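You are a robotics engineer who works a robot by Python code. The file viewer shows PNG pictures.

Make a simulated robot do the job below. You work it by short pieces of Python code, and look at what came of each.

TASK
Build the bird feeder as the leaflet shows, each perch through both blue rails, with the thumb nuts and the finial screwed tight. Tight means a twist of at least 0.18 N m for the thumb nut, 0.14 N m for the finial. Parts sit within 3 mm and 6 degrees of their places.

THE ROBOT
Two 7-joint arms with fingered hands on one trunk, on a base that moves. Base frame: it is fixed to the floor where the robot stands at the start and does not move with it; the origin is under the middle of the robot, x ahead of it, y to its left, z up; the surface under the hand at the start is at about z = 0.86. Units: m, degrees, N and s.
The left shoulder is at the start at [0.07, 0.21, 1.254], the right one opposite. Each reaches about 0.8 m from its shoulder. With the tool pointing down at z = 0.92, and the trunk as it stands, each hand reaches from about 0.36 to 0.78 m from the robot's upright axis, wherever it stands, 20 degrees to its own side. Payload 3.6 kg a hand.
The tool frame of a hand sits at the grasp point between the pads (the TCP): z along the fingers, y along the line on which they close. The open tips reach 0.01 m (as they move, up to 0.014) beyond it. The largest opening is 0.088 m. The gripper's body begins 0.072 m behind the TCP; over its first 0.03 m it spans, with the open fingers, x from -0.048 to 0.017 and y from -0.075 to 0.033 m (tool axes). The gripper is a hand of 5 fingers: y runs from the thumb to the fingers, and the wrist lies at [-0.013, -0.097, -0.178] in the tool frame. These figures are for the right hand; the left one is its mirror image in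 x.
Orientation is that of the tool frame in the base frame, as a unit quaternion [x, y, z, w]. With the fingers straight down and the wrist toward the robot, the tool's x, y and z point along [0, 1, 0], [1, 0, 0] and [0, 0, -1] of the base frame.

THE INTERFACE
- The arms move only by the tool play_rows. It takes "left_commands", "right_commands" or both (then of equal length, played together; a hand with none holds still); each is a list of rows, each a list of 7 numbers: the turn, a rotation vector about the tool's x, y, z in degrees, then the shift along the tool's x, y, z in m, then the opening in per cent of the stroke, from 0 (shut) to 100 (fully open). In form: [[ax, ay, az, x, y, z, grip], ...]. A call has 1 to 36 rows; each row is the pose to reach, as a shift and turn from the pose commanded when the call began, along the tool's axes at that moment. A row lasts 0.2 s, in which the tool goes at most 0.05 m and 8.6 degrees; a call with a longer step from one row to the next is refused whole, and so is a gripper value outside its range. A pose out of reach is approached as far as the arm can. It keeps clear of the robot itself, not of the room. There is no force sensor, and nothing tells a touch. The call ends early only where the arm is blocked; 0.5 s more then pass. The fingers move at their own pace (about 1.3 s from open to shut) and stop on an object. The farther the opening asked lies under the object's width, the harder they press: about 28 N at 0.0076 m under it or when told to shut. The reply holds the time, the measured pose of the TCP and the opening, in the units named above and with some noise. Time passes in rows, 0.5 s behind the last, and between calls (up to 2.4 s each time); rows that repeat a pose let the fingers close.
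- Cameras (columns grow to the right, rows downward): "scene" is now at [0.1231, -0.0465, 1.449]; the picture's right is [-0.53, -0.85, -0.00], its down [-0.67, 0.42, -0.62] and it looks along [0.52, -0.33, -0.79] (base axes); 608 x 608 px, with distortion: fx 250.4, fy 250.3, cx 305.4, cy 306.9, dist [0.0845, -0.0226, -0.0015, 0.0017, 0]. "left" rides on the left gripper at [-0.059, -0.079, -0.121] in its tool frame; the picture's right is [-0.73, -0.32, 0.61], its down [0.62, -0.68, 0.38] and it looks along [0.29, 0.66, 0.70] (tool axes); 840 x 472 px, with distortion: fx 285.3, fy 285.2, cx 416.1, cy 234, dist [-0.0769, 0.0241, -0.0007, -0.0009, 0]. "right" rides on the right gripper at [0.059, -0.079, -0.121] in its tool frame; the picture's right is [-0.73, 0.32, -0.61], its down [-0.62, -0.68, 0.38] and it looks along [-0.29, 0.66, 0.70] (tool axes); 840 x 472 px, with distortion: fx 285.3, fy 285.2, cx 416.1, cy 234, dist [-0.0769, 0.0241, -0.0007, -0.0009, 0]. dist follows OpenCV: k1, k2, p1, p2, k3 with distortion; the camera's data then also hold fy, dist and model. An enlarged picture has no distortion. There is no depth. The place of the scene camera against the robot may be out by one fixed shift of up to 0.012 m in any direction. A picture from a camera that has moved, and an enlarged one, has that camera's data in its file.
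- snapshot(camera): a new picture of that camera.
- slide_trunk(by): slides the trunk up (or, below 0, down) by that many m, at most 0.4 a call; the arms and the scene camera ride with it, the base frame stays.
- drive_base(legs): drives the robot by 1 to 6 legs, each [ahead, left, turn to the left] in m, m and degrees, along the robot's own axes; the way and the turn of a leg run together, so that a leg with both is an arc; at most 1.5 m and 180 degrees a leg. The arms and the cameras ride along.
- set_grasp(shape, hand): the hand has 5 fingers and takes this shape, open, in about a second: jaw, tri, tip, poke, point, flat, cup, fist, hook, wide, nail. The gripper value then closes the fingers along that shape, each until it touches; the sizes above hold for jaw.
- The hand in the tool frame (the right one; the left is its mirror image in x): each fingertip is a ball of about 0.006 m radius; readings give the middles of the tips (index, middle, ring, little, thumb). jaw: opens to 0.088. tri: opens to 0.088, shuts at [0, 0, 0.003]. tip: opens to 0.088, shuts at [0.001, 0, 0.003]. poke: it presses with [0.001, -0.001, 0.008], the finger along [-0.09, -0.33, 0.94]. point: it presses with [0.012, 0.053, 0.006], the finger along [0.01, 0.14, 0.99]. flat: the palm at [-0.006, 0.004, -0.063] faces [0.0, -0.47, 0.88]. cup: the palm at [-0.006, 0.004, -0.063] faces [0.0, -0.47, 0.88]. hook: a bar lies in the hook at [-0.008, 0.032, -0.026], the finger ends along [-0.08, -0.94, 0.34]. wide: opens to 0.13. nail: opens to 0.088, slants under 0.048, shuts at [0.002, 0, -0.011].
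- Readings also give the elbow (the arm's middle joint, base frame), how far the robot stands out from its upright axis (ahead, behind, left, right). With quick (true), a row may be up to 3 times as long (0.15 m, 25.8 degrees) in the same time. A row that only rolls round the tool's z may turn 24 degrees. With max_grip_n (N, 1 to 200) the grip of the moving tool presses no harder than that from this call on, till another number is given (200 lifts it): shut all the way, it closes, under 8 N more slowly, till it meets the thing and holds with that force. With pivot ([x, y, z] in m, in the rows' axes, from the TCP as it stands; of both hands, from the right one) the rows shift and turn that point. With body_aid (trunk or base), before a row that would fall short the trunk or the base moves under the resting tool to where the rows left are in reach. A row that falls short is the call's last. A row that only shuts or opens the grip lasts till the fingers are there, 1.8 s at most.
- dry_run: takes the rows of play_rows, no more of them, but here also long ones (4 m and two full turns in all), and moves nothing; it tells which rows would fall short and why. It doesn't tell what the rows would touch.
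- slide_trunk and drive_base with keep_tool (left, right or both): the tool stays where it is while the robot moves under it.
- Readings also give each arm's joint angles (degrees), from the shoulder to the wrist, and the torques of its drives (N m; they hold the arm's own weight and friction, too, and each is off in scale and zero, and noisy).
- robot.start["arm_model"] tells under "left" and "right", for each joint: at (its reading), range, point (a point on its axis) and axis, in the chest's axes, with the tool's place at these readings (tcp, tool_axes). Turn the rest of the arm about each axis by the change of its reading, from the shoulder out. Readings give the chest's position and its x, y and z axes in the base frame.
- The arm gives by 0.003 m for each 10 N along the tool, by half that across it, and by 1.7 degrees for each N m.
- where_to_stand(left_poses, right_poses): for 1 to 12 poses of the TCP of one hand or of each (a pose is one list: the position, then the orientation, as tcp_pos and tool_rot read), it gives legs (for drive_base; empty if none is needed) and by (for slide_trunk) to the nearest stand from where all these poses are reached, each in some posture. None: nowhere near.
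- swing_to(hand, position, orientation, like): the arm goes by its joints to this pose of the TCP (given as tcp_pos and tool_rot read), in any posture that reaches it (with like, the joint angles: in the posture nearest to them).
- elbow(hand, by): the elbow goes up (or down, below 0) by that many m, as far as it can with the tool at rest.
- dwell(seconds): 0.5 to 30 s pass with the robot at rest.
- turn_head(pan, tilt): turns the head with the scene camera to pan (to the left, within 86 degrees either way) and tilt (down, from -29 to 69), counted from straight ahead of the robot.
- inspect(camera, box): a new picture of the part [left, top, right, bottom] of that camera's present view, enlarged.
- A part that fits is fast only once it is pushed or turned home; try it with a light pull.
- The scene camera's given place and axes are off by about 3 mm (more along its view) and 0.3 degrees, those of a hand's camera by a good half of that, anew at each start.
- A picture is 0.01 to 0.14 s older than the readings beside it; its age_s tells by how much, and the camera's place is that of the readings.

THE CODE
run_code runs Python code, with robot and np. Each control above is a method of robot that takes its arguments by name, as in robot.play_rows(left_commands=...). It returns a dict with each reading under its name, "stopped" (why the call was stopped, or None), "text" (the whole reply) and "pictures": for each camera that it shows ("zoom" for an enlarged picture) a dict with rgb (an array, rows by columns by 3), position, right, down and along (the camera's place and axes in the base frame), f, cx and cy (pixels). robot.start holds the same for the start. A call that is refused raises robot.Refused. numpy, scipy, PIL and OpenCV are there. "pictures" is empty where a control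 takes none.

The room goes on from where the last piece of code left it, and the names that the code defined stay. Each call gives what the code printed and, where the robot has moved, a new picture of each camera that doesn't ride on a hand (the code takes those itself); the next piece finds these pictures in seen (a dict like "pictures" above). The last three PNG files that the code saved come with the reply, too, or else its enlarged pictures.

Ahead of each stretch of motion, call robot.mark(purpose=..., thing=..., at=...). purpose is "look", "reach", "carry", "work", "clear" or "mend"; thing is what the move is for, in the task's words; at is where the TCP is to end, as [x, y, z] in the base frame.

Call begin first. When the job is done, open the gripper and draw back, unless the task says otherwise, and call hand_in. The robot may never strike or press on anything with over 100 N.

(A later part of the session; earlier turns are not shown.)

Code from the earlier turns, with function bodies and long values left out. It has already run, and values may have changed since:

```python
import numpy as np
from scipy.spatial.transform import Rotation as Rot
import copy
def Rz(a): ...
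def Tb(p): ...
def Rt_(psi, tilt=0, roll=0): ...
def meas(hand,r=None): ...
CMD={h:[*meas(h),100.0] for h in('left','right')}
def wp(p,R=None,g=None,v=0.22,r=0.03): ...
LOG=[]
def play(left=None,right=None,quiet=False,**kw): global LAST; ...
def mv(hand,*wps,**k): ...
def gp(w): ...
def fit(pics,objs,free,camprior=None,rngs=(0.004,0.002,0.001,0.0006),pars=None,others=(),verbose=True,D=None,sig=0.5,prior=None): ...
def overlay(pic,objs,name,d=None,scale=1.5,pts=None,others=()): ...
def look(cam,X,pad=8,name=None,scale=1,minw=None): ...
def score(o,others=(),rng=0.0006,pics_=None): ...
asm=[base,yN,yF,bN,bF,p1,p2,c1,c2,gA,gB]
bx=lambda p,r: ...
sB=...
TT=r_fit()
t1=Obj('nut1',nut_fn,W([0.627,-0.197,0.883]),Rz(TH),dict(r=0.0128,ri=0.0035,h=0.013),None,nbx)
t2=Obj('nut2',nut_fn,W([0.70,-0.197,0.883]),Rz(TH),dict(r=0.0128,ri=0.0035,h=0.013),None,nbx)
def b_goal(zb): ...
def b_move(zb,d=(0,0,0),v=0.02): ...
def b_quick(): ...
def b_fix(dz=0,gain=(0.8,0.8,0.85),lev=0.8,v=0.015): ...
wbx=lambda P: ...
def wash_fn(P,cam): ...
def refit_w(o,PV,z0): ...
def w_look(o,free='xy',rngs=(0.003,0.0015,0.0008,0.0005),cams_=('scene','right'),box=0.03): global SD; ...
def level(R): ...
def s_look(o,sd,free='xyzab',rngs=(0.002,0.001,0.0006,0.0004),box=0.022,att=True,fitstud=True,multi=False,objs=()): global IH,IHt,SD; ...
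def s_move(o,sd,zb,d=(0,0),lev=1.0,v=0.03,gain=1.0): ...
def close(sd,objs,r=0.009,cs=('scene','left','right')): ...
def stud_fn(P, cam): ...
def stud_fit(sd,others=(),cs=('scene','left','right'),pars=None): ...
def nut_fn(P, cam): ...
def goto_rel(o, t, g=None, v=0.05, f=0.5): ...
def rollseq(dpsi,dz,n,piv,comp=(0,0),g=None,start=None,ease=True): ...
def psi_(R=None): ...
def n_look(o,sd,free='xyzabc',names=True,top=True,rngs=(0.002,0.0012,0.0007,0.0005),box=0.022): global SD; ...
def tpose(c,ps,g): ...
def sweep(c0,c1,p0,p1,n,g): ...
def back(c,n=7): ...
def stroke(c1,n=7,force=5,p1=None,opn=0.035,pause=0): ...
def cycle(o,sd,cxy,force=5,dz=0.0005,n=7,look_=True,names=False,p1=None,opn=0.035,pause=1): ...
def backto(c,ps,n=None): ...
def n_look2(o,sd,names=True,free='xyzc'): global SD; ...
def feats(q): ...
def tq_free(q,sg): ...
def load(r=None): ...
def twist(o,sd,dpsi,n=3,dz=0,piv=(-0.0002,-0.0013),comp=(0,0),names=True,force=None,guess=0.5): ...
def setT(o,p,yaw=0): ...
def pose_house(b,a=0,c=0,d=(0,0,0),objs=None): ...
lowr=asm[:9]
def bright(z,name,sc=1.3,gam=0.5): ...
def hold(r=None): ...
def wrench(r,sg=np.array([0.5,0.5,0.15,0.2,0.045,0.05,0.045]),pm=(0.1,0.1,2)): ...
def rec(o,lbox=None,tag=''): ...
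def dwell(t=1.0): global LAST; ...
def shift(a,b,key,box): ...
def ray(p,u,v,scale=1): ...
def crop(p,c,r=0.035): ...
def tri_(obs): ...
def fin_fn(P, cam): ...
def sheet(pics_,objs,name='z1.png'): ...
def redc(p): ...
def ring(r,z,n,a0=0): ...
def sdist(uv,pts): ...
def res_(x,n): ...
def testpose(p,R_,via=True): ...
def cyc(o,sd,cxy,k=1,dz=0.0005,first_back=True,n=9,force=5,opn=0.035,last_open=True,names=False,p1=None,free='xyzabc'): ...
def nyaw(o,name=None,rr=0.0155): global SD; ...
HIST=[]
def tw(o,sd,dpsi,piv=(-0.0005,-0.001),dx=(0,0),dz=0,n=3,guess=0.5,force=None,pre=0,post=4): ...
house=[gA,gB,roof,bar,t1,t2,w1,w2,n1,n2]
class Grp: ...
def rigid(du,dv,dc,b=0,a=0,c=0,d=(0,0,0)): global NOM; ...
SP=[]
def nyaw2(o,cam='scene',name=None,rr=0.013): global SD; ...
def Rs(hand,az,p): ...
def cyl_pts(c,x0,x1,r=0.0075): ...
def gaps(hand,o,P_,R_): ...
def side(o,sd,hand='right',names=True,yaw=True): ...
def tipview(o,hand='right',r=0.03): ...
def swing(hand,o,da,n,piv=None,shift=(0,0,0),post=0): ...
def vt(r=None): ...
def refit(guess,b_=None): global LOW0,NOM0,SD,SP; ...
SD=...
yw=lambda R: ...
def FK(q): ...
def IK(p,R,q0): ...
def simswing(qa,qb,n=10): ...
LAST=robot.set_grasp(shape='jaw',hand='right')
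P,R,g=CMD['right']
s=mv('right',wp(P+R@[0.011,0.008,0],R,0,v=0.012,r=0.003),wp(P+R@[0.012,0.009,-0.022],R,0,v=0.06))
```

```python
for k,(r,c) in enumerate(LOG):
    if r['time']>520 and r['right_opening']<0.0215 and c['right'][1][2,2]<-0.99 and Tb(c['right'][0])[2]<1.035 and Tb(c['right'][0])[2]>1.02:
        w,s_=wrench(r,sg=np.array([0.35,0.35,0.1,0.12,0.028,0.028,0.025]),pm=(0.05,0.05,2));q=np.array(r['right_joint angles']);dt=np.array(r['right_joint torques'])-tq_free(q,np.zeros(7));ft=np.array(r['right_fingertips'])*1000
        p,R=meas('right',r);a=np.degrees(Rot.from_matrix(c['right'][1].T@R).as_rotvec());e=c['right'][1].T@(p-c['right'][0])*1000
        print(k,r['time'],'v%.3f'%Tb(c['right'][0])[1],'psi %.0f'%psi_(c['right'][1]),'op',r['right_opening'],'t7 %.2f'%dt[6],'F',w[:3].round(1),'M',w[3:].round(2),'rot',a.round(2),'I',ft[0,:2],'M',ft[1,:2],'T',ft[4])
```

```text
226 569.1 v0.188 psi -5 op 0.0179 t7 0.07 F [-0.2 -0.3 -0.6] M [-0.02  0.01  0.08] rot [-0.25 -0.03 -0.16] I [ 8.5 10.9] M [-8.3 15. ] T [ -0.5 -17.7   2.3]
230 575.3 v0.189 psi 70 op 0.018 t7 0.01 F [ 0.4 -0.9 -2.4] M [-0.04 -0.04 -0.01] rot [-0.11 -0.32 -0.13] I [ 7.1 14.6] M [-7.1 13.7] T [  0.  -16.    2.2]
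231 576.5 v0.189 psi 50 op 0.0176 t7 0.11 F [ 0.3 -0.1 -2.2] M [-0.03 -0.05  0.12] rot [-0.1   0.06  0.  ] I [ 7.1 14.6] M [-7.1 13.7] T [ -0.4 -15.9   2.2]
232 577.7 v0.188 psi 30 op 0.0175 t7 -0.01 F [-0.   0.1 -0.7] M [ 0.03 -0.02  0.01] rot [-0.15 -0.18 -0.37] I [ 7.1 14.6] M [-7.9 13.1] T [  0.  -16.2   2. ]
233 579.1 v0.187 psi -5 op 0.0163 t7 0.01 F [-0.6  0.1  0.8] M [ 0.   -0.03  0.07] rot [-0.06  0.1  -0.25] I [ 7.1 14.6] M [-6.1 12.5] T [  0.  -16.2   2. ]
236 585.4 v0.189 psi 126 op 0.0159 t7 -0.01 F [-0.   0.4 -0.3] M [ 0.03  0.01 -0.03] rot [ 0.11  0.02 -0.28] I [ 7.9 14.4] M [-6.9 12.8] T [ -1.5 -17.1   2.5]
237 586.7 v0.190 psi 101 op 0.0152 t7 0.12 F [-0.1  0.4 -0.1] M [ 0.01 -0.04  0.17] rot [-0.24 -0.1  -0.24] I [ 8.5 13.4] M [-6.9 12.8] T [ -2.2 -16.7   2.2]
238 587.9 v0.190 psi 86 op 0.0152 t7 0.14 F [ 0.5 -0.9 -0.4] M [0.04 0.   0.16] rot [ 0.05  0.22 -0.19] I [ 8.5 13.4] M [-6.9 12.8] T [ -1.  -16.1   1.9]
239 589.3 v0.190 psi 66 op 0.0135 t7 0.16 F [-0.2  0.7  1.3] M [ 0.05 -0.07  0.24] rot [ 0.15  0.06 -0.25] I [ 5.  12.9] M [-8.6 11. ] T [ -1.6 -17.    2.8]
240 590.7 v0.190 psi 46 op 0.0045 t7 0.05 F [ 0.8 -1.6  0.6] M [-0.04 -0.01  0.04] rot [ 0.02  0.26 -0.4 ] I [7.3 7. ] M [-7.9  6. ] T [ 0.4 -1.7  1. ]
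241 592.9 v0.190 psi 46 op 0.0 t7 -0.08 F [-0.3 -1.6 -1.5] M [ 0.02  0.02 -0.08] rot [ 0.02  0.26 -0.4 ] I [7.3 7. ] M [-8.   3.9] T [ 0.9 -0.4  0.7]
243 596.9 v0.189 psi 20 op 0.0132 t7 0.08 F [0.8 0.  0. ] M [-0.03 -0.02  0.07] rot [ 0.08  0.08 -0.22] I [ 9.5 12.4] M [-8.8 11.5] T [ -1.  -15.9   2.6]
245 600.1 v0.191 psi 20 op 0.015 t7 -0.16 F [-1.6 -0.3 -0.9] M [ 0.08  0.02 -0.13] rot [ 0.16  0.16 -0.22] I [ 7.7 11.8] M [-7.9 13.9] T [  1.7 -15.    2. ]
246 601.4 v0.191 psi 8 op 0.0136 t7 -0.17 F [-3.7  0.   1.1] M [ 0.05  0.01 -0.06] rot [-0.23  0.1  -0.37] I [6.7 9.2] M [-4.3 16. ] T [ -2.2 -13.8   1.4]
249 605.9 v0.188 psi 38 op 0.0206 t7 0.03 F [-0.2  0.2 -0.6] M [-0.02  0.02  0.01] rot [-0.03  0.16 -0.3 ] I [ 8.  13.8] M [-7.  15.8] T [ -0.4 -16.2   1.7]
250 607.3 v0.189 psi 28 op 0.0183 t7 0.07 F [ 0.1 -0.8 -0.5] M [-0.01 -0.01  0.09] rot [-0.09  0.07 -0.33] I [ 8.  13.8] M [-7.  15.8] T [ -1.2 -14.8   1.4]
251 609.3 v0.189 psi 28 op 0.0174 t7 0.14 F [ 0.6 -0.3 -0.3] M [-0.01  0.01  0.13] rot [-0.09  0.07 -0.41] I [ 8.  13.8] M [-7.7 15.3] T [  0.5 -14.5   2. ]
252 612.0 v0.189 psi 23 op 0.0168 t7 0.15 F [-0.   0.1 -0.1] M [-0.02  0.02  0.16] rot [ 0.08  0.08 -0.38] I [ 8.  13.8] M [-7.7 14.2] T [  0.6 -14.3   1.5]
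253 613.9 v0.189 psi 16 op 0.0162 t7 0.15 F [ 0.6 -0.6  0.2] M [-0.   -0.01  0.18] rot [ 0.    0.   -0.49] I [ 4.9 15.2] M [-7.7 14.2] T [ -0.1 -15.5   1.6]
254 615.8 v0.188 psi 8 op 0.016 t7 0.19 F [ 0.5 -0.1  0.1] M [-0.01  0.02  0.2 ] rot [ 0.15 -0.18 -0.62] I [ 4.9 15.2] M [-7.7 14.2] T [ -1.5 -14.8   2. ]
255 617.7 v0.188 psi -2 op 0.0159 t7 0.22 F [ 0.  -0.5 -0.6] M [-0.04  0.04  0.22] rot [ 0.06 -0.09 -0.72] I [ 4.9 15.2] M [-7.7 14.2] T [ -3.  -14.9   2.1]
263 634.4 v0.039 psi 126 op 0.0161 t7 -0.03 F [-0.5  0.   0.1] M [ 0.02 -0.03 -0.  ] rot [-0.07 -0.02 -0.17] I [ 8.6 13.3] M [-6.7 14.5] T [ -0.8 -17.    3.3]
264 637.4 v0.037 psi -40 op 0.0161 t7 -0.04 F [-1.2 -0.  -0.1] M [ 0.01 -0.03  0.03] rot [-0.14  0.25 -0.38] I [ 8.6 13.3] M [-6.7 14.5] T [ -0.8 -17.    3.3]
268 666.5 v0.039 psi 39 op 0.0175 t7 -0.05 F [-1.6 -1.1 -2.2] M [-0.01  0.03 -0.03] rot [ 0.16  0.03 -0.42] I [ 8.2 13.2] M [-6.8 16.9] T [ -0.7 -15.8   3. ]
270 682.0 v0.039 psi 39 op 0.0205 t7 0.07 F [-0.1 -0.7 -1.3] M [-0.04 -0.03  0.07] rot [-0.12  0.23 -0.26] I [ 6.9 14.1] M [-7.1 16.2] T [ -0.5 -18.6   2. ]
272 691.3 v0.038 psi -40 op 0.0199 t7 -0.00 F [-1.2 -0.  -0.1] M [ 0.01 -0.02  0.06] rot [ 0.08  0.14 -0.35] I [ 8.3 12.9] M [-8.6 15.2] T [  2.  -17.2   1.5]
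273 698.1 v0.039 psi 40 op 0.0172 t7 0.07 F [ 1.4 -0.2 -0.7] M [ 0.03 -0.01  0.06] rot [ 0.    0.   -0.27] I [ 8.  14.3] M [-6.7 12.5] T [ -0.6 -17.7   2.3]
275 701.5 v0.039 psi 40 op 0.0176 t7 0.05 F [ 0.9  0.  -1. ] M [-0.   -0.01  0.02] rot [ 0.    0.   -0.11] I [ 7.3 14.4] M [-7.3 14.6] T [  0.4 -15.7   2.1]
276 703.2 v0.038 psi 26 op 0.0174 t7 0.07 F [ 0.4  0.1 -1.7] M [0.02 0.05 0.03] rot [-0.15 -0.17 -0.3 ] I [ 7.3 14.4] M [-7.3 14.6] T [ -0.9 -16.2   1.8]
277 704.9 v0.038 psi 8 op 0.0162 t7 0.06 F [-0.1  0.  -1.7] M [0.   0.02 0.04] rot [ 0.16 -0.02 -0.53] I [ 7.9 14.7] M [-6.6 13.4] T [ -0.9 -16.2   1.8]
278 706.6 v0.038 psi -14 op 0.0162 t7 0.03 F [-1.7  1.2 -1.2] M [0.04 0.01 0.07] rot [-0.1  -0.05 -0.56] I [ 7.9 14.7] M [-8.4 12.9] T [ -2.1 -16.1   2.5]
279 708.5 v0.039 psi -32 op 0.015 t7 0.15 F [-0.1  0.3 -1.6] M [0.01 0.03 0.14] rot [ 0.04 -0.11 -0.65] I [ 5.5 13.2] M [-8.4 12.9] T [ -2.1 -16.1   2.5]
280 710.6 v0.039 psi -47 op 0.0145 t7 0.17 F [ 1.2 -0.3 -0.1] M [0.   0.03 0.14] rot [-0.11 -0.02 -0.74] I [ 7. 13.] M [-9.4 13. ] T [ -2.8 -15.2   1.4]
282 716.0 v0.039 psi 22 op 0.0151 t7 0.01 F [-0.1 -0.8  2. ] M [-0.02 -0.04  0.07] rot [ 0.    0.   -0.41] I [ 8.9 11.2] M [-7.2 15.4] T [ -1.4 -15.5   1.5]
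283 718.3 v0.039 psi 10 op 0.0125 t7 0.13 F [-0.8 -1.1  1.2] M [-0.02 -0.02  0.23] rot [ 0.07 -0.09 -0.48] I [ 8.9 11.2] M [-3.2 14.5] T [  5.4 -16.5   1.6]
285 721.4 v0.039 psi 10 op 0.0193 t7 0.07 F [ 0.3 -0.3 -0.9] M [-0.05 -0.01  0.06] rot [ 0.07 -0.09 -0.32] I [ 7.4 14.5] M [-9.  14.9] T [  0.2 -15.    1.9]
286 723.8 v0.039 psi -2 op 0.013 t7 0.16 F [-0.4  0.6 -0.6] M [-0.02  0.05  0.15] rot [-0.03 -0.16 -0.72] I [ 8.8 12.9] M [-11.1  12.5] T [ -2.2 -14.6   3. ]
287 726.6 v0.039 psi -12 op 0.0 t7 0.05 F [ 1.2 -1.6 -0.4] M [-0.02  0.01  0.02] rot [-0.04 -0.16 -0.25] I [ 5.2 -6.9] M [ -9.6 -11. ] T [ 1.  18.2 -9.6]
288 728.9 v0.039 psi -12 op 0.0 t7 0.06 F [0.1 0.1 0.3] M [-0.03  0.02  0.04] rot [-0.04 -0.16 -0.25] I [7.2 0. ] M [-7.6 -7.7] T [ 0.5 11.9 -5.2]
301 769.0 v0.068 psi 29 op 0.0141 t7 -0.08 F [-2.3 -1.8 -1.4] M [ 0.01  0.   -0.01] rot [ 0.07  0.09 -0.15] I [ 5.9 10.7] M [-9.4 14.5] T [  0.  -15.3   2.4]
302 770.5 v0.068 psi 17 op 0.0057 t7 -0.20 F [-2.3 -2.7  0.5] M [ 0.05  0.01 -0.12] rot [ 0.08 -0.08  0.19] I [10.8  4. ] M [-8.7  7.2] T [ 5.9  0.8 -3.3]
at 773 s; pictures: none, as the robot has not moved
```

```python
prev=None
for k,(r,c) in enumerate(LOG):
    if k>=222 and c['right'][1][2,2]<-0.99:
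        w,s_=wrench(r,sg=np.array([0.35,0.35,0.1,0.12,0.028,0.028,0.025]),pm=(0.05,0.05,2))
        p,R=meas('right',r);a=np.degrees(Rot.from_matrix(c['right'][1].T@R).as_rotvec());e=c['right'][1].T@(p-c['right'][0])*1000
        print(k,r['time'],'v%.3f'%Tb(c['right'][0])[1],'psi %.0f'%psi_(c['right'][1]),'op',r['right_opening'],'Mz %.2f'%w[5],'rot',a.round(2),'e',e.round(1))
```

```text
222 545.8 v0.188 psi -5 op 0.0338 Mz -0.02 rot [-0.29 -0.19 -0.25] e [-0.4 -0.6  0.8]
223 552.2 v0.188 psi -5 op 0.0334 Mz -0.02 rot [-0.38  0.16 -0.09] e [0.4 1.1 1.4]
224 558.4 v0.188 psi -5 op 0.0342 Mz -0.01 rot [-0.22  0.13 -0.09] e [-0.1  1.3  1. ]
225 564.3 v0.188 psi -5 op 0.0352 Mz 0.01 rot [ 0.    0.   -0.25] e [0.3 0.7 0.9]
226 569.1 v0.188 psi -5 op 0.0179 Mz 0.08 rot [-0.25 -0.03 -0.16] e [ 0.2 -0.2  0.7]
227 570.6 v0.188 psi -5 op 0.0344 Mz 0.01 rot [-0.06  0.1  -0.25] e [ 0.2 -0.2  0.4]
228 572.2 v0.190 psi 70 op 0.0343 Mz -0.04 rot [-0.26 -0.39 -0.28] e [ 0.9 -0.9  0.4]
229 572.8 v0.189 psi 70 op 0.0343 Mz -0.04 rot [-0.11 -0.32 -0.28] e [-0.1  0.3  2. ]
230 575.3 v0.189 psi 70 op 0.018 Mz -0.01 rot [-0.11 -0.32 -0.13] e [-0.1  0.6  1.7]
231 576.5 v0.189 psi 50 op 0.0176 Mz 0.12 rot [-0.1   0.06  0.  ] e [ 0.1 -0.8  0.6]
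232 577.7 v0.188 psi 30 op 0.0175 Mz 0.01 rot [-0.15 -0.18 -0.37] e [ 1.7 -0.2  0.9]
233 579.1 v0.187 psi -5 op 0.0163 Mz 0.07 rot [-0.06  0.1  -0.25] e [ 0.8 -1.2 -0.2]
234 580.9 v0.187 psi -5 op 0.0343 Mz 0.01 rot [-0.06  0.1  -0.51] e [-0.  -0.5 -0.7]
235 583.8 v0.189 psi 126 op 0.0345 Mz -0.07 rot [ 0.24 -0.08 -0.28] e [0.2 0.4 0.3]
236 585.4 v0.189 psi 126 op 0.0159 Mz -0.03 rot [ 0.11  0.02 -0.28] e [-0.2  0.4  0.6]
237 586.7 v0.190 psi 101 op 0.0152 Mz 0.17 rot [-0.24 -0.1  -0.24] e [0.  0.8 1.2]
238 587.9 v0.190 psi 86 op 0.0152 Mz 0.16 rot [ 0.05  0.22 -0.19] e [0.1 0.1 0.6]
239 589.3 v0.190 psi 66 op 0.0135 Mz 0.24 rot [ 0.15  0.06 -0.25] e [-0.7 -0.7  0.5]
240 590.7 v0.190 psi 46 op 0.0045 Mz 0.04 rot [ 0.02  0.26 -0.4 ] e [ 0.4 -0.2 -0.3]
241 592.9 v0.190 psi 46 op 0.0 Mz -0.08 rot [ 0.02  0.26 -0.4 ] e [-0.1 -0.2  1.4]
242 595.0 v0.190 psi 20 op 0.0361 Mz 0.07 rot [ 0.16  0.16 -0.22] e [-0.3 -1.1 -0.2]
243 596.9 v0.189 psi 20 op 0.0132 Mz 0.07 rot [ 0.08  0.08 -0.22] e [-0.9  0.4  0.6]
244 598.7 v0.191 psi 20 op 0.0285 Mz 0.08 rot [ 0.16  0.16 -0.38] e [-1.7 -0.   0.6]
245 600.1 v0.191 psi 20 op 0.015 Mz -0.13 rot [ 0.16  0.16 -0.22] e [-1.4 -0.   0.8]
246 601.4 v0.191 psi 8 op 0.0136 Mz -0.06 rot [-0.23  0.1  -0.37] e [ 0.7  0.8 -0.9]
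247 603.1 v0.191 psi 8 op 0.0371 Mz 0.02 rot [-0.16  0.02 -0.21] e [-0.4 -0.3 -1.6]
248 604.5 v0.188 psi 38 op 0.0371 Mz -0.05 rot [-0.09  0.07 -0.3 ] e [ 0.6 -0.4  1.1]
249 605.9 v0.188 psi 38 op 0.0206 Mz 0.01 rot [-0.03  0.16 -0.3 ] e [ 0.7 -0.5  1.3]
250 607.3 v0.189 psi 28 op 0.0183 Mz 0.09 rot [-0.09  0.07 -0.33] e [ 0.5 -0.8  1. ]
251 609.3 v0.189 psi 28 op 0.0174 Mz 0.13 rot [-0.09  0.07 -0.41] e [ 0.3 -1.2  1. ]
252 612.0 v0.189 psi 23 op 0.0168 Mz 0.16 rot [ 0.08  0.08 -0.38] e [ 0.9 -0.9  1.1]
253 613.9 v0.189 psi 16 op 0.0162 Mz 0.18 rot [ 0.    0.   -0.49] e [0.8 0.  0.8]
254 615.8 v0.188 psi 8 op 0.016 Mz 0.20 rot [ 0.15 -0.18 -0.62] e [0.7 0.1 0.3]
255 617.7 v0.188 psi -2 op 0.0159 Mz 0.22 rot [ 0.06 -0.09 -0.72] e [1.1 0.2 0.3]
256 619.6 v0.188 psi -2 op 0.038 Mz 0.02 rot [ 0.06 -0.09 -0.3 ] e [1.  0.2 0. ]
257 624.2 v-0.198 psi 28 op 0.038 Mz 0.05 rot [0.07 0.09 0.16] e [0.9 0.5 2.5]
258 625.2 v-0.198 psi 28 op 0.038 Mz -0.02 rot [0.07 0.09 0.16] e [1.2 2.6 0.3]
259 626.7 v-0.199 psi 28 op 0.0175 Mz 0.03 rot [0.07 0.09 0.16] e [0.2 0.8 1. ]
260 631.8 v0.038 psi 126 op 0.0163 Mz 0.01 rot [ 0.15 -0.21 -0.17] e [ 0.7 -0.7  0.4]
261 632.7 v0.040 psi 126 op 0.0159 Mz -0.04 rot [ 0.46 -0.13 -0.18] e [ 0.5  0.6 -0.8]
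262 633.3 v0.039 psi 126 op 0.0159 Mz 0.00 rot [-0.07 -0.04 -0.18] e [-0.7 -0.8  0.6]
263 634.4 v0.039 psi 126 op 0.0161 Mz -0.00 rot [-0.07 -0.02 -0.17] e [-0.4 -0.7 -0.4]
264 637.4 v0.037 psi -40 op 0.0161 Mz 0.03 rot [-0.14  0.25 -0.38] e [ 0.8  1.4 -1.1]
265 641.3 v0.038 psi 140 op 0.0334 Mz -0.05 rot [-0.17  0.19 -0.35] e [-0.9 -0.9  0.9]
266 646.5 v0.037 psi -40 op 0.0338 Mz 0.01 rot [-0.03  0.11 -0.13] e [-0.4 -0.9  0.2]
267 654.1 v0.037 psi -40 op 0.033 Mz -0.02 rot [-0.03  0.11 -0.02] e [-1.7 -0.2  0.4]
268 666.5 v0.039 psi 39 op 0.0175 Mz -0.03 rot [ 0.16  0.03 -0.42] e [-0.2  1.2  0.6]
269 669.1 v0.038 psi -40 op 0.0352 Mz -0.01 rot [ 0.11  0.03 -0.5 ] e [-0.1 -0.6  1.2]
270 682.0 v0.039 psi 39 op 0.0205 Mz 0.07 rot [-0.12  0.23 -0.26] e [-1.  -1.4  0.6]
271 684.7 v0.038 psi -40 op 0.0333 Mz 0.02 rot [ 0.    0.   -0.35] e [-0.6 -0.5  1.2]
272 691.3 v0.038 psi -40 op 0.0199 Mz 0.06 rot [ 0.08  0.14 -0.35] e [-0.1  0.4  0.6]
273 698.1 v0.039 psi 40 op 0.0172 Mz 0.06 rot [ 0.    0.   -0.27] e [-0.8 -0.8  0.4]
274 699.8 v0.039 psi 40 op 0.0287 Mz -0.02 rot [ 0.    0.   -0.11] e [-0.2 -0.3  0.3]
275 701.5 v0.039 psi 40 op 0.0176 Mz 0.02 rot [ 0.    0.   -0.11] e [-0.9  0.4  1.5]
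276 703.2 v0.038 psi 26 op 0.0174 Mz 0.03 rot [-0.15 -0.17 -0.3 ] e [-0.3  0.5  1.6]
277 704.9 v0.038 psi 8 op 0.0162 Mz 0.04 rot [ 0.16 -0.02 -0.53] e [-0.3  0.4  2.3]
278 706.6 v0.038 psi -14 op 0.0162 Mz 0.07 rot [-0.1  -0.05 -0.56] e [-0.4  0.4  2.1]
279 708.5 v0.039 psi -32 op 0.015 Mz 0.14 rot [ 0.04 -0.11 -0.65] e [-0.1  0.9  1.8]
280 710.6 v0.039 psi -47 op 0.0145 Mz 0.14 rot [-0.11 -0.02 -0.74] e [ 0.6 -0.5  0.3]
281 713.3 v0.039 psi 30 op 0.0332 Mz -0.02 rot [-0.16 -0.02 -0.2 ] e [ 1.7 -0.7 -0.6]
282 716.0 v0.039 psi 22 op 0.0151 Mz 0.07 rot [ 0.    0.   -0.41] e [-1.3 -1.1 -0.9]
283 718.3 v0.039 psi 10 op 0.0125 Mz 0.23 rot [ 0.07 -0.09 -0.48] e [-0.4  1.8  0. ]
284 720.0 v0.039 psi 10 op 0.0324 Mz -0.02 rot [ 0.07 -0.09 -0.32] e [-0.4  1.4  0.4]
285 721.4 v0.039 psi 10 op 0.0193 Mz 0.06 rot [ 0.07 -0.09 -0.32] e [-1.6  0.1  0. ]
286 723.8 v0.039 psi -2 op 0.013 Mz 0.15 rot [-0.03 -0.16 -0.72] e [-0.2 -0.6  0.3]
287 726.6 v0.039 psi -12 op 0.0 Mz 0.02 rot [-0.04 -0.16 -0.25] e [-1.3  0.1  0.9]
288 728.9 v0.039 psi -12 op 0.0 Mz 0.04 rot [-0.04 -0.16 -0.25] e [-0.8 -0.5 -0.1]
299 765.1 v0.067 psi 39 op 0.0369 Mz -0.04 rot [ 0.09 -0.07 -0.03] e [-0.5 -1.   0.8]
300 766.6 v0.067 psi 39 op 0.0361 Mz 0.00 rot [ 0.25 -0.04 -0.03] e [-0.5 -1.2  1. ]
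301 769.0 v0.068 psi 29 op 0.0141 Mz -0.01 rot [ 0.07  0.09 -0.15] e [1.2 1.2 0.8]
302 770.5 v0.068 psi 17 op 0.0057 Mz -0.12 rot [ 0.08 -0.08  0.19] e [-0.3  2.  -0.8]
303 772.6 v0.082 psi 17 op 0.0 Mz -0.04 rot [ 0.16 -0.    0.19] e [-0.5 -0.5  1.7]
at 773 s; pictures: none, as the robot has not moved
```

```python
n_look(t2,sB,free='xyzc',names=False);y_=nyaw(t2,'z2.png')
robot.mark(purpose='reach',thing='right thumb nut',at=[float(x) for x in t2.p])
LAST=robot.set_grasp(shape='tri',hand='right');CMD['right'][2]=100;print(LAST['right_fingertips'])
```

```text
nut2 T[0.4867 0.0597 1.0296] yaw 122.07 ry 0.00 rx 0.00 | in true tool [-18.6 -11.5  17.7] true-cmd [-0.1 -1.5 -0.6] psi 17.0
   bar T[0.4863 0.1355 1.0129] yaw 1.69 ry 0.18 rx 0.10 | roof T[0.4854 0.1356 1.0014] yaw 1.40 ry -0.18 rx -0.05 | gableA T[0.4848 0.2095 0.8785] yaw 0.59 ry -0.27 rx -0.13 | gableB T[0.4871 0.0593 0.8785] yaw -179.11 ry -0.24 rx 0.48
yaw [(np.float64(122.4), np.float64(50.9)), (np.float64(122.3), np.float64(50.4)), (np.float64(122.3), np.float64(50.3)), (np.float64(130.7), np.float64(41.4)), (np.float64(107.8), np.float64(33.5))]
[[0.0076, 0.048, 0.0032], [-0.0088, 0.0475, 0.0039], [-0.0203, -0.0066, -0.0444], [-0.0309, -0.0071, -0.0489], [-0.0005, -0.0477, 0.0018]]
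at 774 s; pictures: scene, z2.png
```

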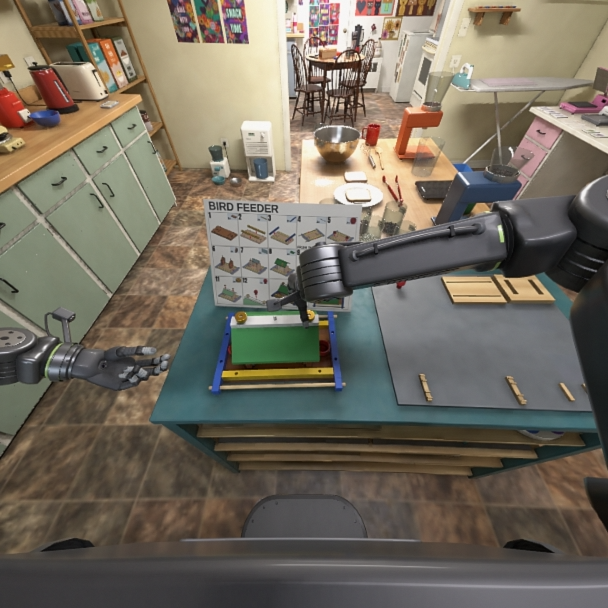

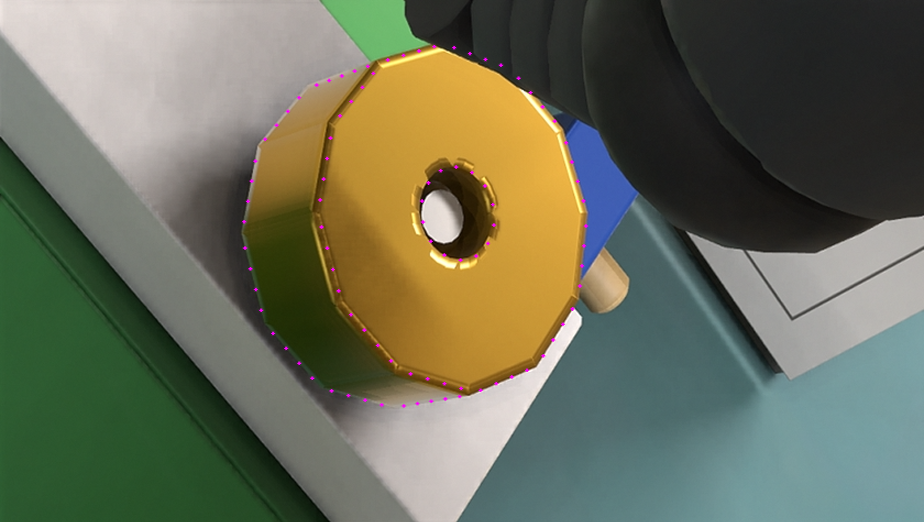

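```python
Rg=Rt_(12.3);off=TT['right'][0]-CMD['right'][0];off[2]=0
pg=t2.p-Rg@np.array([-0.0007,-0.0008,-0.0033])-0.5*off
s=mv('right',wp(pg+[0,0,0.016],Rg,gp(0.05),v=0.06,r=0.008),wp(pg,Rg,gp(0.034),v=0.035));play(right=s+[s[-1]])
n_look(t2,sB,free='xyzc',names=False);nyaw(t2,'z2.png');rec(t2)
```

```text
t 775.4 stopped: None
  right T [0.4876 0.0602 1.0261] err mm [ 0.2 -1.1 -0.2] deg [-0.19  0.37 -0.03] open 0.0348 q [99.5, 26.5, -110.5, 117.6, 50.9, -67.7, 91.0] tq [17.82, 0.1, 4.18, -0.51, -0.28, -0.02, 0.01]
nut2 T[0.4866 0.0599 1.0299] yaw 122.23 ry 0.00 rx 0.00 | in true tool [ 0.5 -1.3 -3.9] true-cmd [ 0.5 -1.6 -0.3] psi 12.3
   bar T[0.4866 0.1354 1.0125] yaw 1.74 ry -0.12 rx 0.20 | roof T[0.4854 0.1354 1.0015] yaw 1.35 ry -0.19 rx -0.08 | gableA T[0.4847 0.2094 0.8785] yaw 0.59 ry -0.37 rx -0.07 | gableB T[0.4871 0.0596 0.8785] yaw -179.12 ry -0.39 rx 0.83
yaw [(np.float64(122.5), np.float64(55.3)), (np.float64(122.3), np.float64(53.7)), (np.float64(128.0), np.float64(44.1)), (np.float64(111.8), np.float64(40.3)), (np.float64(116.3), np.float64(39.7))]
dt [-0.15 -0.03  0.02 -0.09  0.02 -0.01 -0.01] F [-0.   0.1 -0. ] M [ 0.037 -0.003 -0.005] sd 0.036
tips [[6.6, 22.4], [-6.5, 23.2], [0.0, -24.0]] centre [-1.4 -0.1] R 23.9 open 0.0348
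at 775 s; pictures: scene, z2.png, z1.png
```

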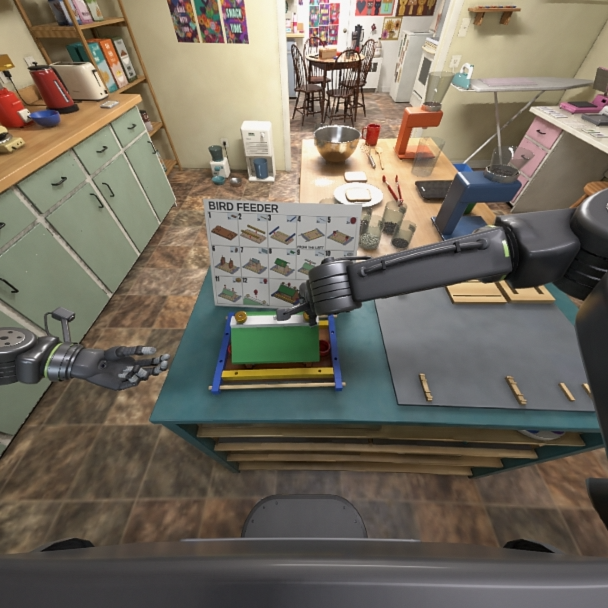

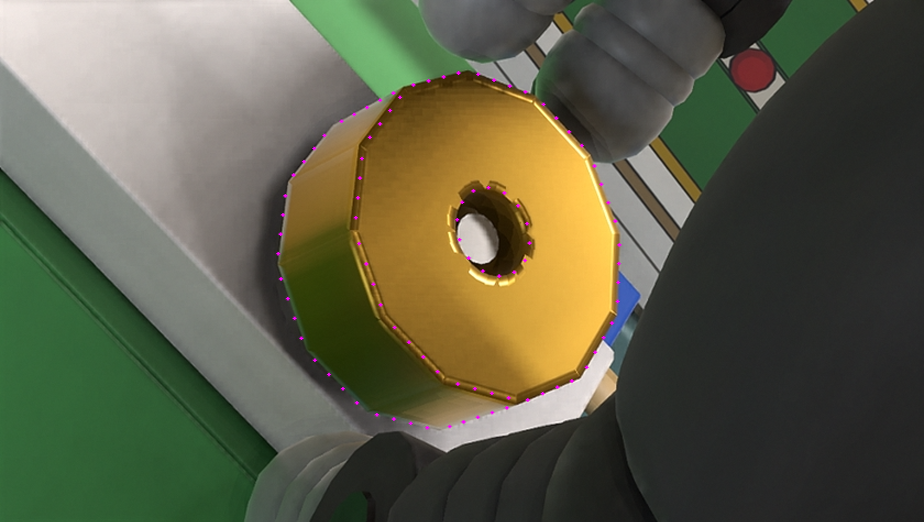

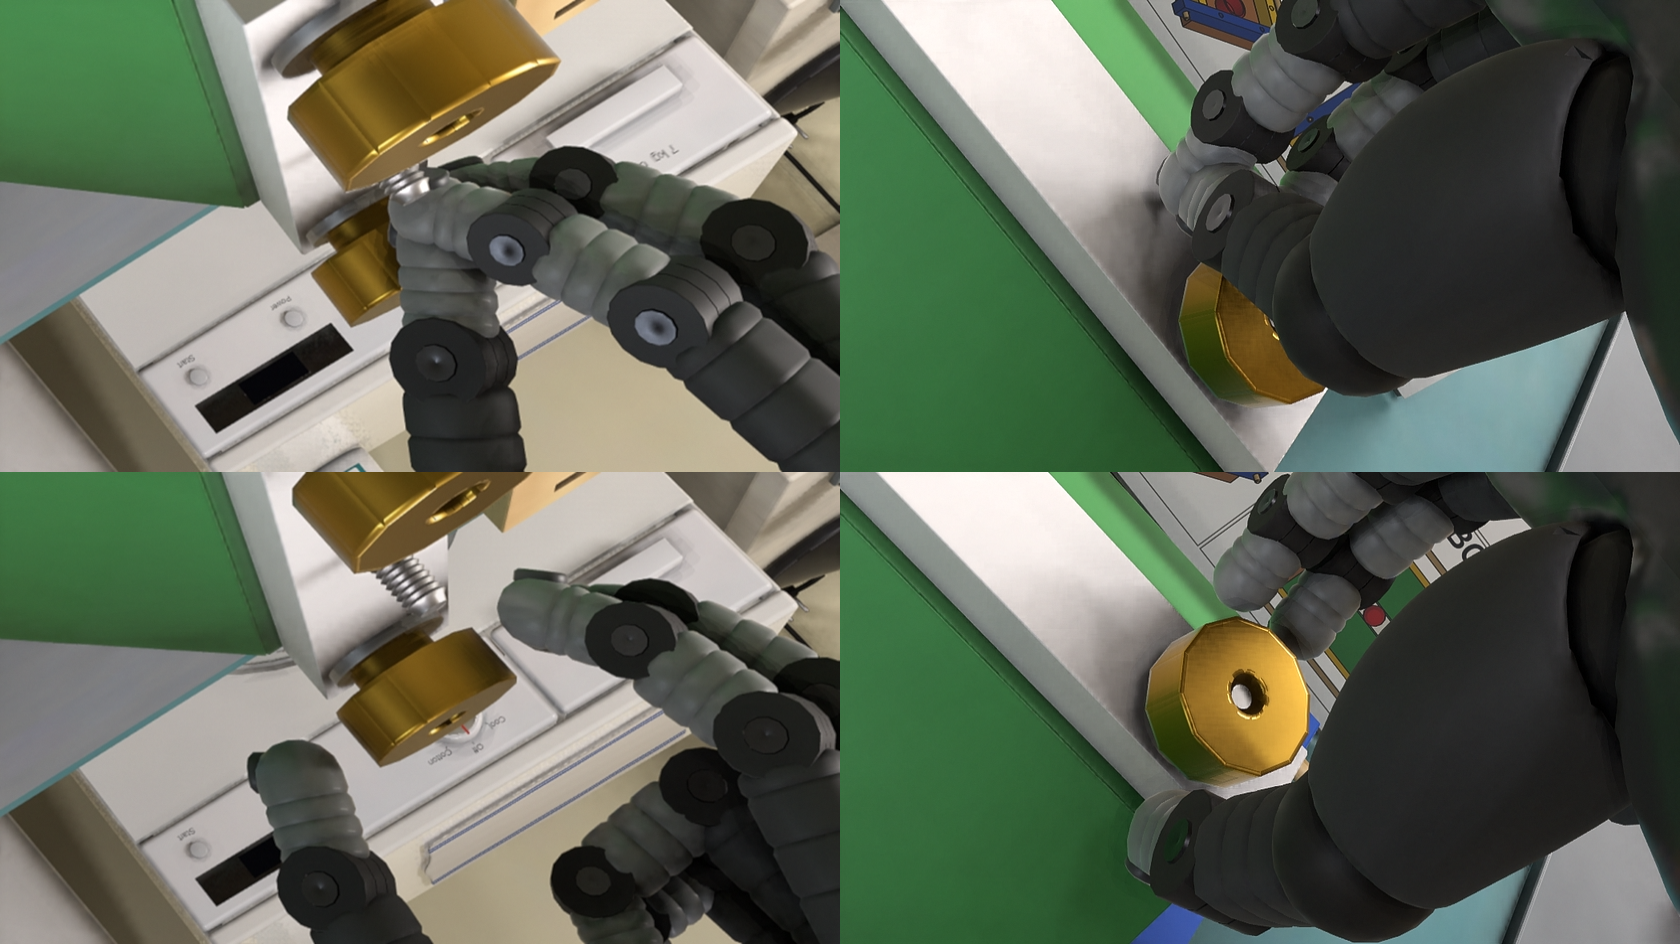

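```python
robot.mark(purpose='work',thing='right thumb nut',at=[float(x) for x in CMD['right'][0]])
P,R,g=CMD['right'];P1=P+R@[0.0008,0,0]
def nyaw3(o,name='z2.png',span=(-9,3)):
    # the angle by the score of the outline, position refitted for each angle
    z=look('right',bx(o.p-[0,0,0.002],0.0116),pad=2);out=[];y0=yw(o.R)
    for dy in np.arange(span[0],span[1]+0.1,1.5):
        q=copy.copy(o);q.R=Rz(dy)@o.R
        try: fit([(z,'right')],[q],{q:'xy'},D=SD,rngs=(0.0008,0.0004,0.0002),verbose=False,prior={q:[.001,.001,.0005,9,9,90]})
        except Exception: continue
        out.append((score(q,(),0.00012,[(z,'right')]),q))
    print([(round(float(yw(q.R)),1),round(float(s_),1)) for s_,q in out]);b=max(out,key=lambda t:t[0])[1];overlay(z,[b],name,SD['right'],scale=1.1);return b
r=play(right=[(P1,R,g),(P1,R,0),(P1,R,0),(P1,R,0)],max_grip_n=14,quiet=True);print(r['time'])
R0=t2.R.copy();n_look(t2,sB,free='xyz',names=False);rec(t2);b=nyaw3(t2,span=(-3,3))
```

```text
778.3
nut2 T[0.4876 0.0599 1.0297] yaw 122.53 ry 0.00 rx 0.00 | in true tool [-0.9 -0.4 -3.7] true-cmd [ 0.5 -1.3 -0.4] psi 12.3
   bar T[0.4873 0.1353 1.0125] yaw 1.91 ry 0.05 rx 0.43 | roof T[0.4861 0.1354 1.0015] yaw 1.42 ry 0.03 rx -0.03 | gableA T[0.4848 0.2094 0.8785] yaw 0.59 ry -0.10 rx -0.02 | gableB T[0.4872 0.0597 0.8785] yaw -179.12 ry -0.59 rx 0.97
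dt [ 1.37  2.01 -0.27 -0.83 -0.21 -0.27 -0.09] F [-2.4  1.3 -0.5] M [ 0.072  0.144 -0.152] sd 0.036
tips [[7.8, 15.5], [-6.6, 16.1], [0.3, -14.6]] centre [0.  1.5] R 16.1 open 0.0181
[(119.5, 28.8), (121.0, 37.5), (122.5, 36.9), (124.0, 30.4), (125.5, 26.6)]
at 778 s; pictures: scene, z1.png, z2.png
```

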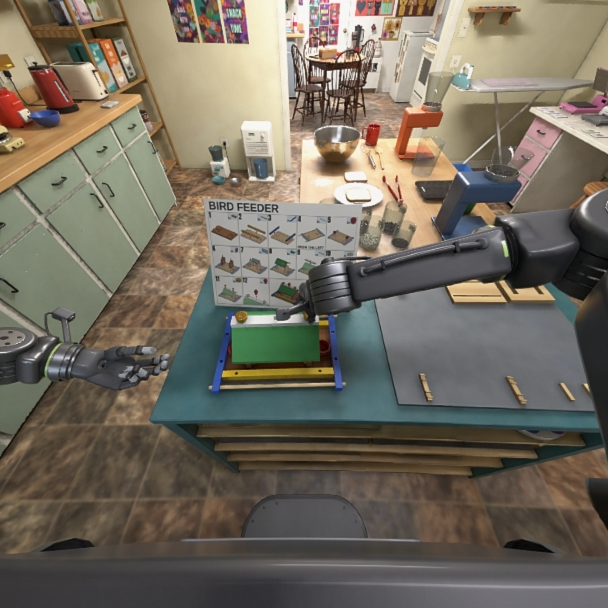

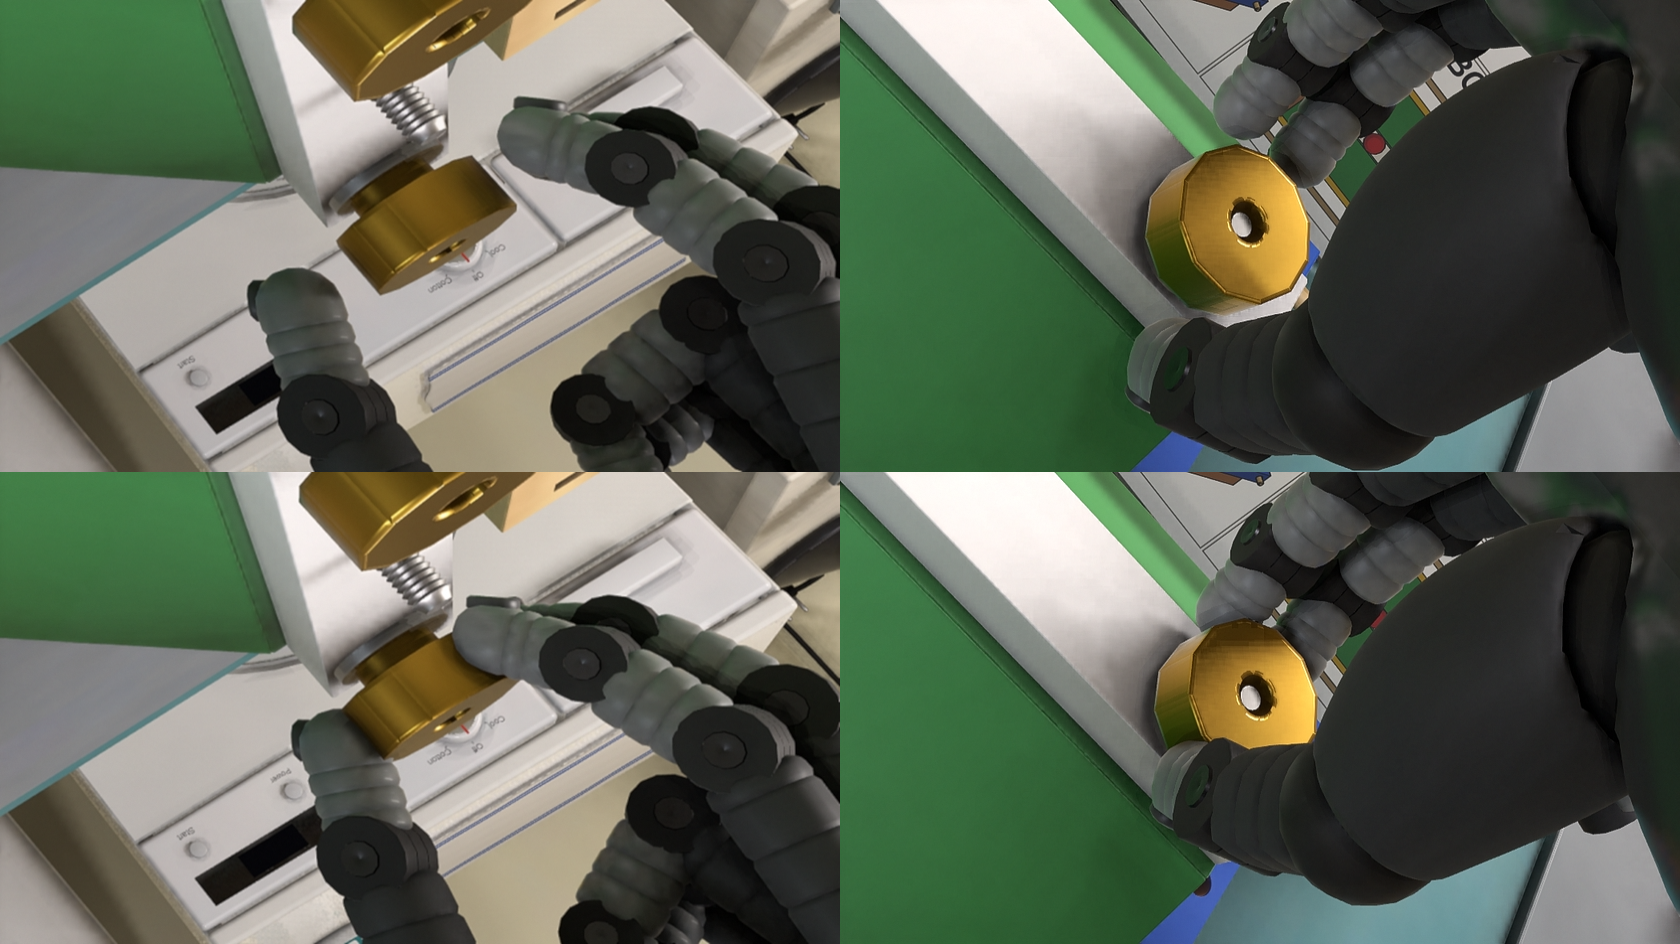

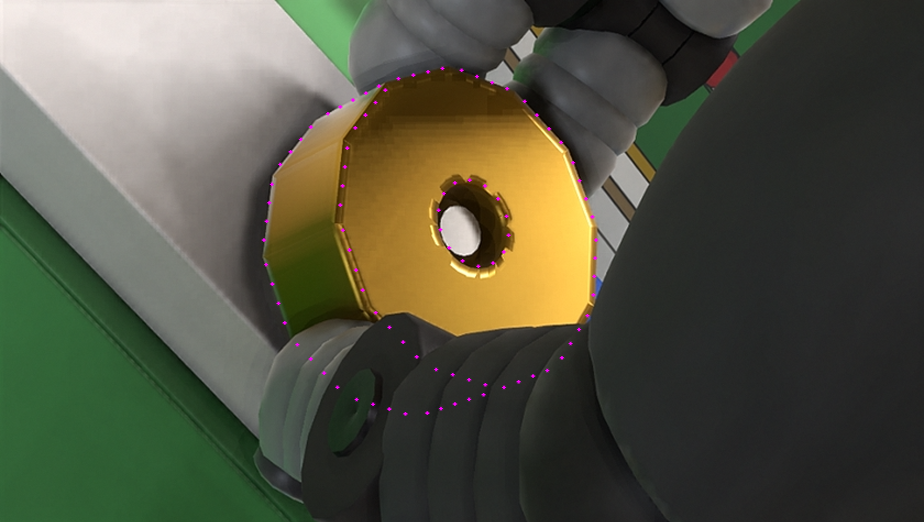

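```python
def tw2(o,sd,dpsi,force,dx=(0,0),piv=(-0.0005,-0.0005),n=2,post=3,span=(-9,3),dz=0):
    P,R,g=CMD['right'];d=Tb(R@[dx[0],dx[1],0]);s=rollseq(dpsi,dz,n,piv,comp=d[:2],g=0,ease=False)
    r=play(right=s+[s[-1]]*post,quiet=True,max_grip_n=force);print('t',r['time'])
    n_look(o,sd,free='xyz',names=False);rec(o);b=nyaw3(o,span=span);o.R=b.R;HIST[-1]['R']=b.R.copy()
    p,R=meas('right',r);print('rot',np.degrees(Rot.from_matrix(CMD['right'][1].T@R).as_rotvec()).round(2),'wrist-only',np.round(wrench(r,sg=np.array([1.0,1.0,0.25,0.25,0.025,0.025,0.022]),pm=(0.04,0.04,2))[0],2),'yaw',round(float(yw(o.R)),1))
tw2(t2,sB,-10,16,dx=(0.0003,-0.0005))
```

```text
t 779.6
nut2 T[0.488  0.0598 1.03  ] yaw 122.53 ry 0.00 rx 0.00 | in true tool [-0.7  0.  -3.9] true-cmd [ 1.1 -1.7 -0.2] psi 2.3
   bar T[0.4881 0.1354 1.0125] yaw 1.87 ry 0.29 rx 0.48 | roof T[0.4868 0.1354 1.0018] yaw 1.35 ry 0.25 rx -0.08 | gableA T[0.485  0.2093 0.8785] yaw 0.59 ry 0.30 rx -0.17 | gableB T[0.4874 0.0598 0.8785] yaw -179.12 ry -0.95 rx 1.06
dt [ 0.7   0.44  0.22 -0.67 -0.09 -0.3   0.08] F [-0.9  0.7 -1.4] M [ 0.062 -0.023  0.135] sd 0.036
tips [[8.3, 14.6], [-6.6, 16.1], [-2.3, -14.3]] centre [-0.5  1.5] R 15.8 open 0.0171
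[(113.5, 20.8), (115.0, 22.4), (116.5, 24.3), (118.0, 26.7), (119.5, 31.3), (121.0, 36.7), (122.5, 37.5), (124.0, 33.9), (125.5, 31.5)]
rot [-0.02 -0.16  0.12] wrist-only [-1.    0.43 -1.31  0.01 -0.    0.12] yaw 122.5
at 780 s; pictures: scene, z1.png, z2.png
```

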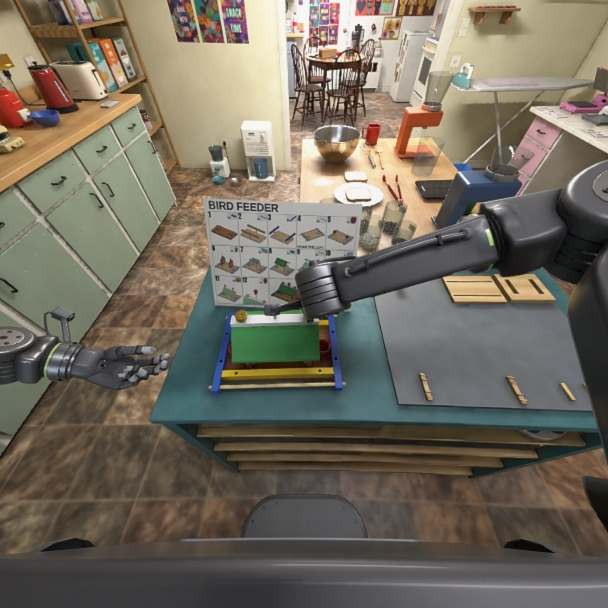

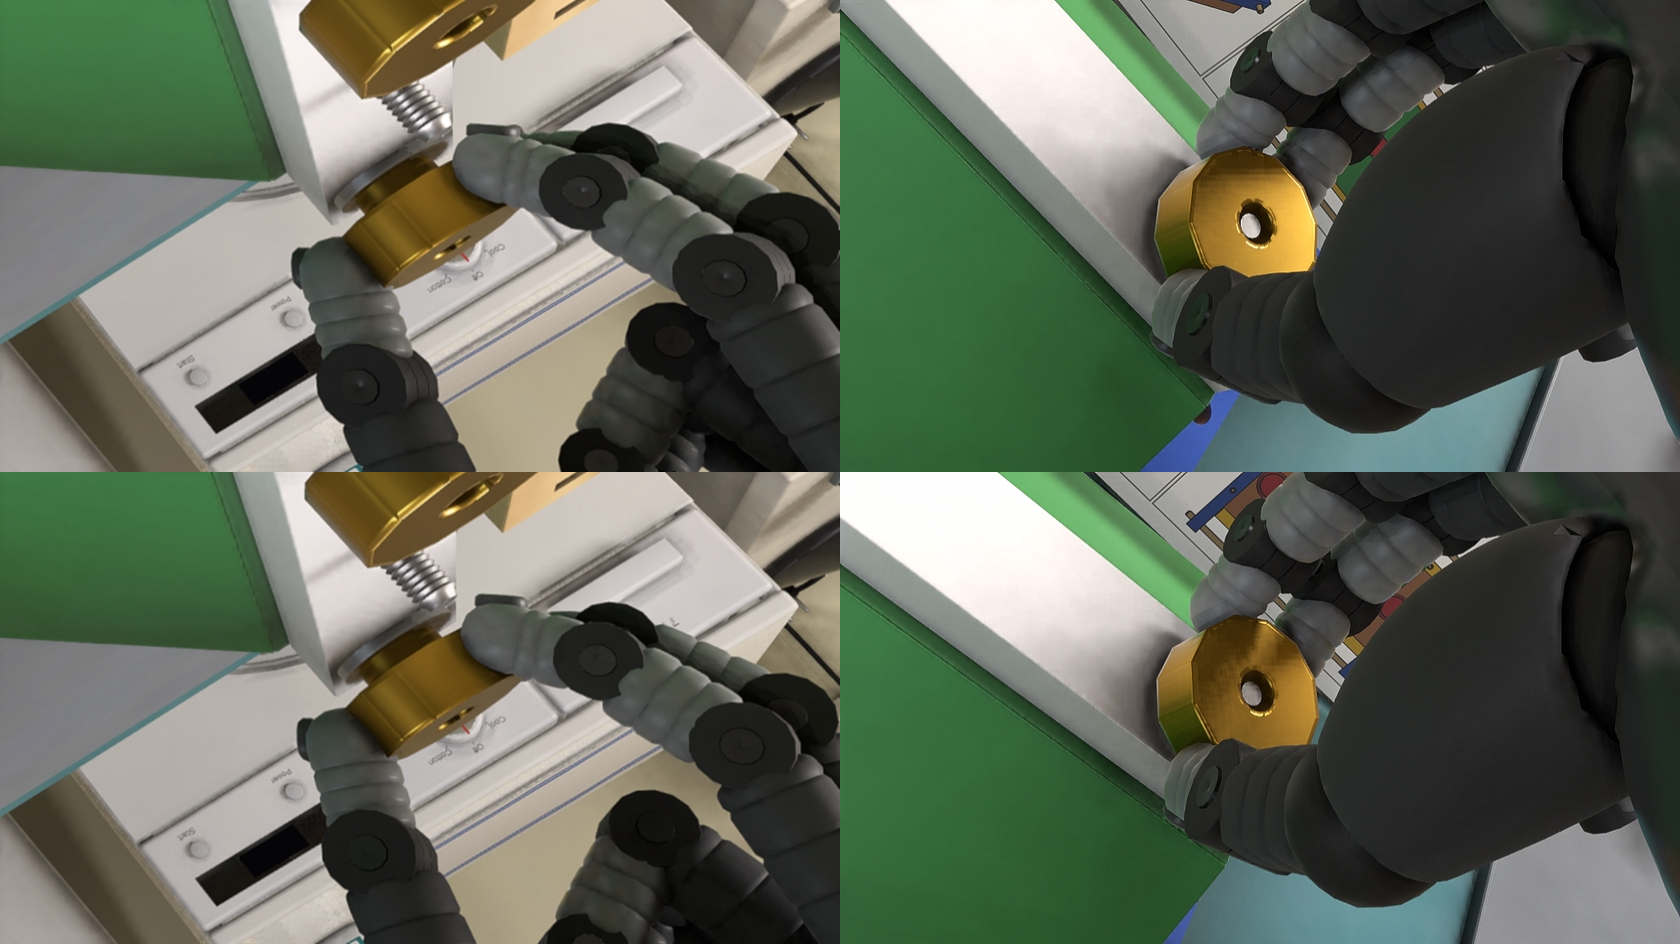

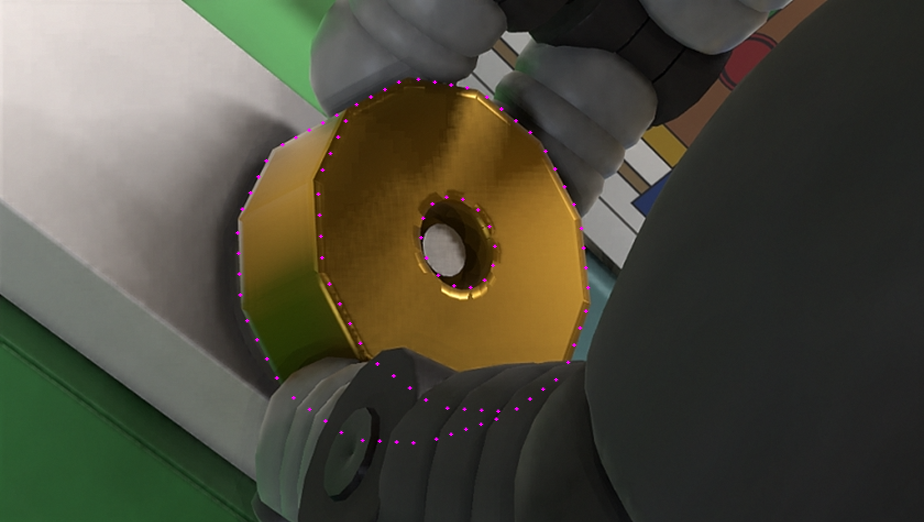

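```python
tw2(t2,sB,-7,17,dx=(0.0,-0.0009),piv=(-0.0006,0.0))
```

```text
t 780.8
nut2 T[0.4874 0.0598 1.0297] yaw 122.53 ry 0.00 rx 0.00 | in true tool [-0.8  0.7 -3.5] true-cmd [ 0.8 -1.5 -0.1] psi -4.7
   bar T[0.4874 0.1354 1.0125] yaw 1.56 ry 0.18 rx 0.37 | roof T[0.4862 0.1355 1.0016] yaw 1.13 ry -0.01 rx -0.07 | gableA T[0.485  0.2093 0.8785] yaw 0.59 ry 0.18 rx -0.21 | gableB T[0.4873 0.06   0.8785] yaw -179.12 ry -0.74 rx 1.18
dt [ 2.75  0.63  0.62 -0.88 -0.14 -0.37  0.1 ] F [-1.2  0.7 -3.7] M [ 0.153 -0.004  0.139] sd 0.036
tips [[9.4, 14.4], [-8.6, 16.4], [-2.3, -14.3]] centre [-1.1  1.9] R 16.3 open 0.0172
[(113.5, 21.2), (115.0, 21.6), (116.5, 23.3), (118.0, 24.4), (119.5, 28.2), (121.0, 30.2), (122.5, 31.7), (124.0, 26.7), (125.5, 23.9)]
rot [ 0.03 -0.25 -0.11] wrist-only [-1.1   0.17 -3.01  0.02 -0.    0.14] yaw 122.5
at 781 s; pictures: scene, z1.png, z2.png
```

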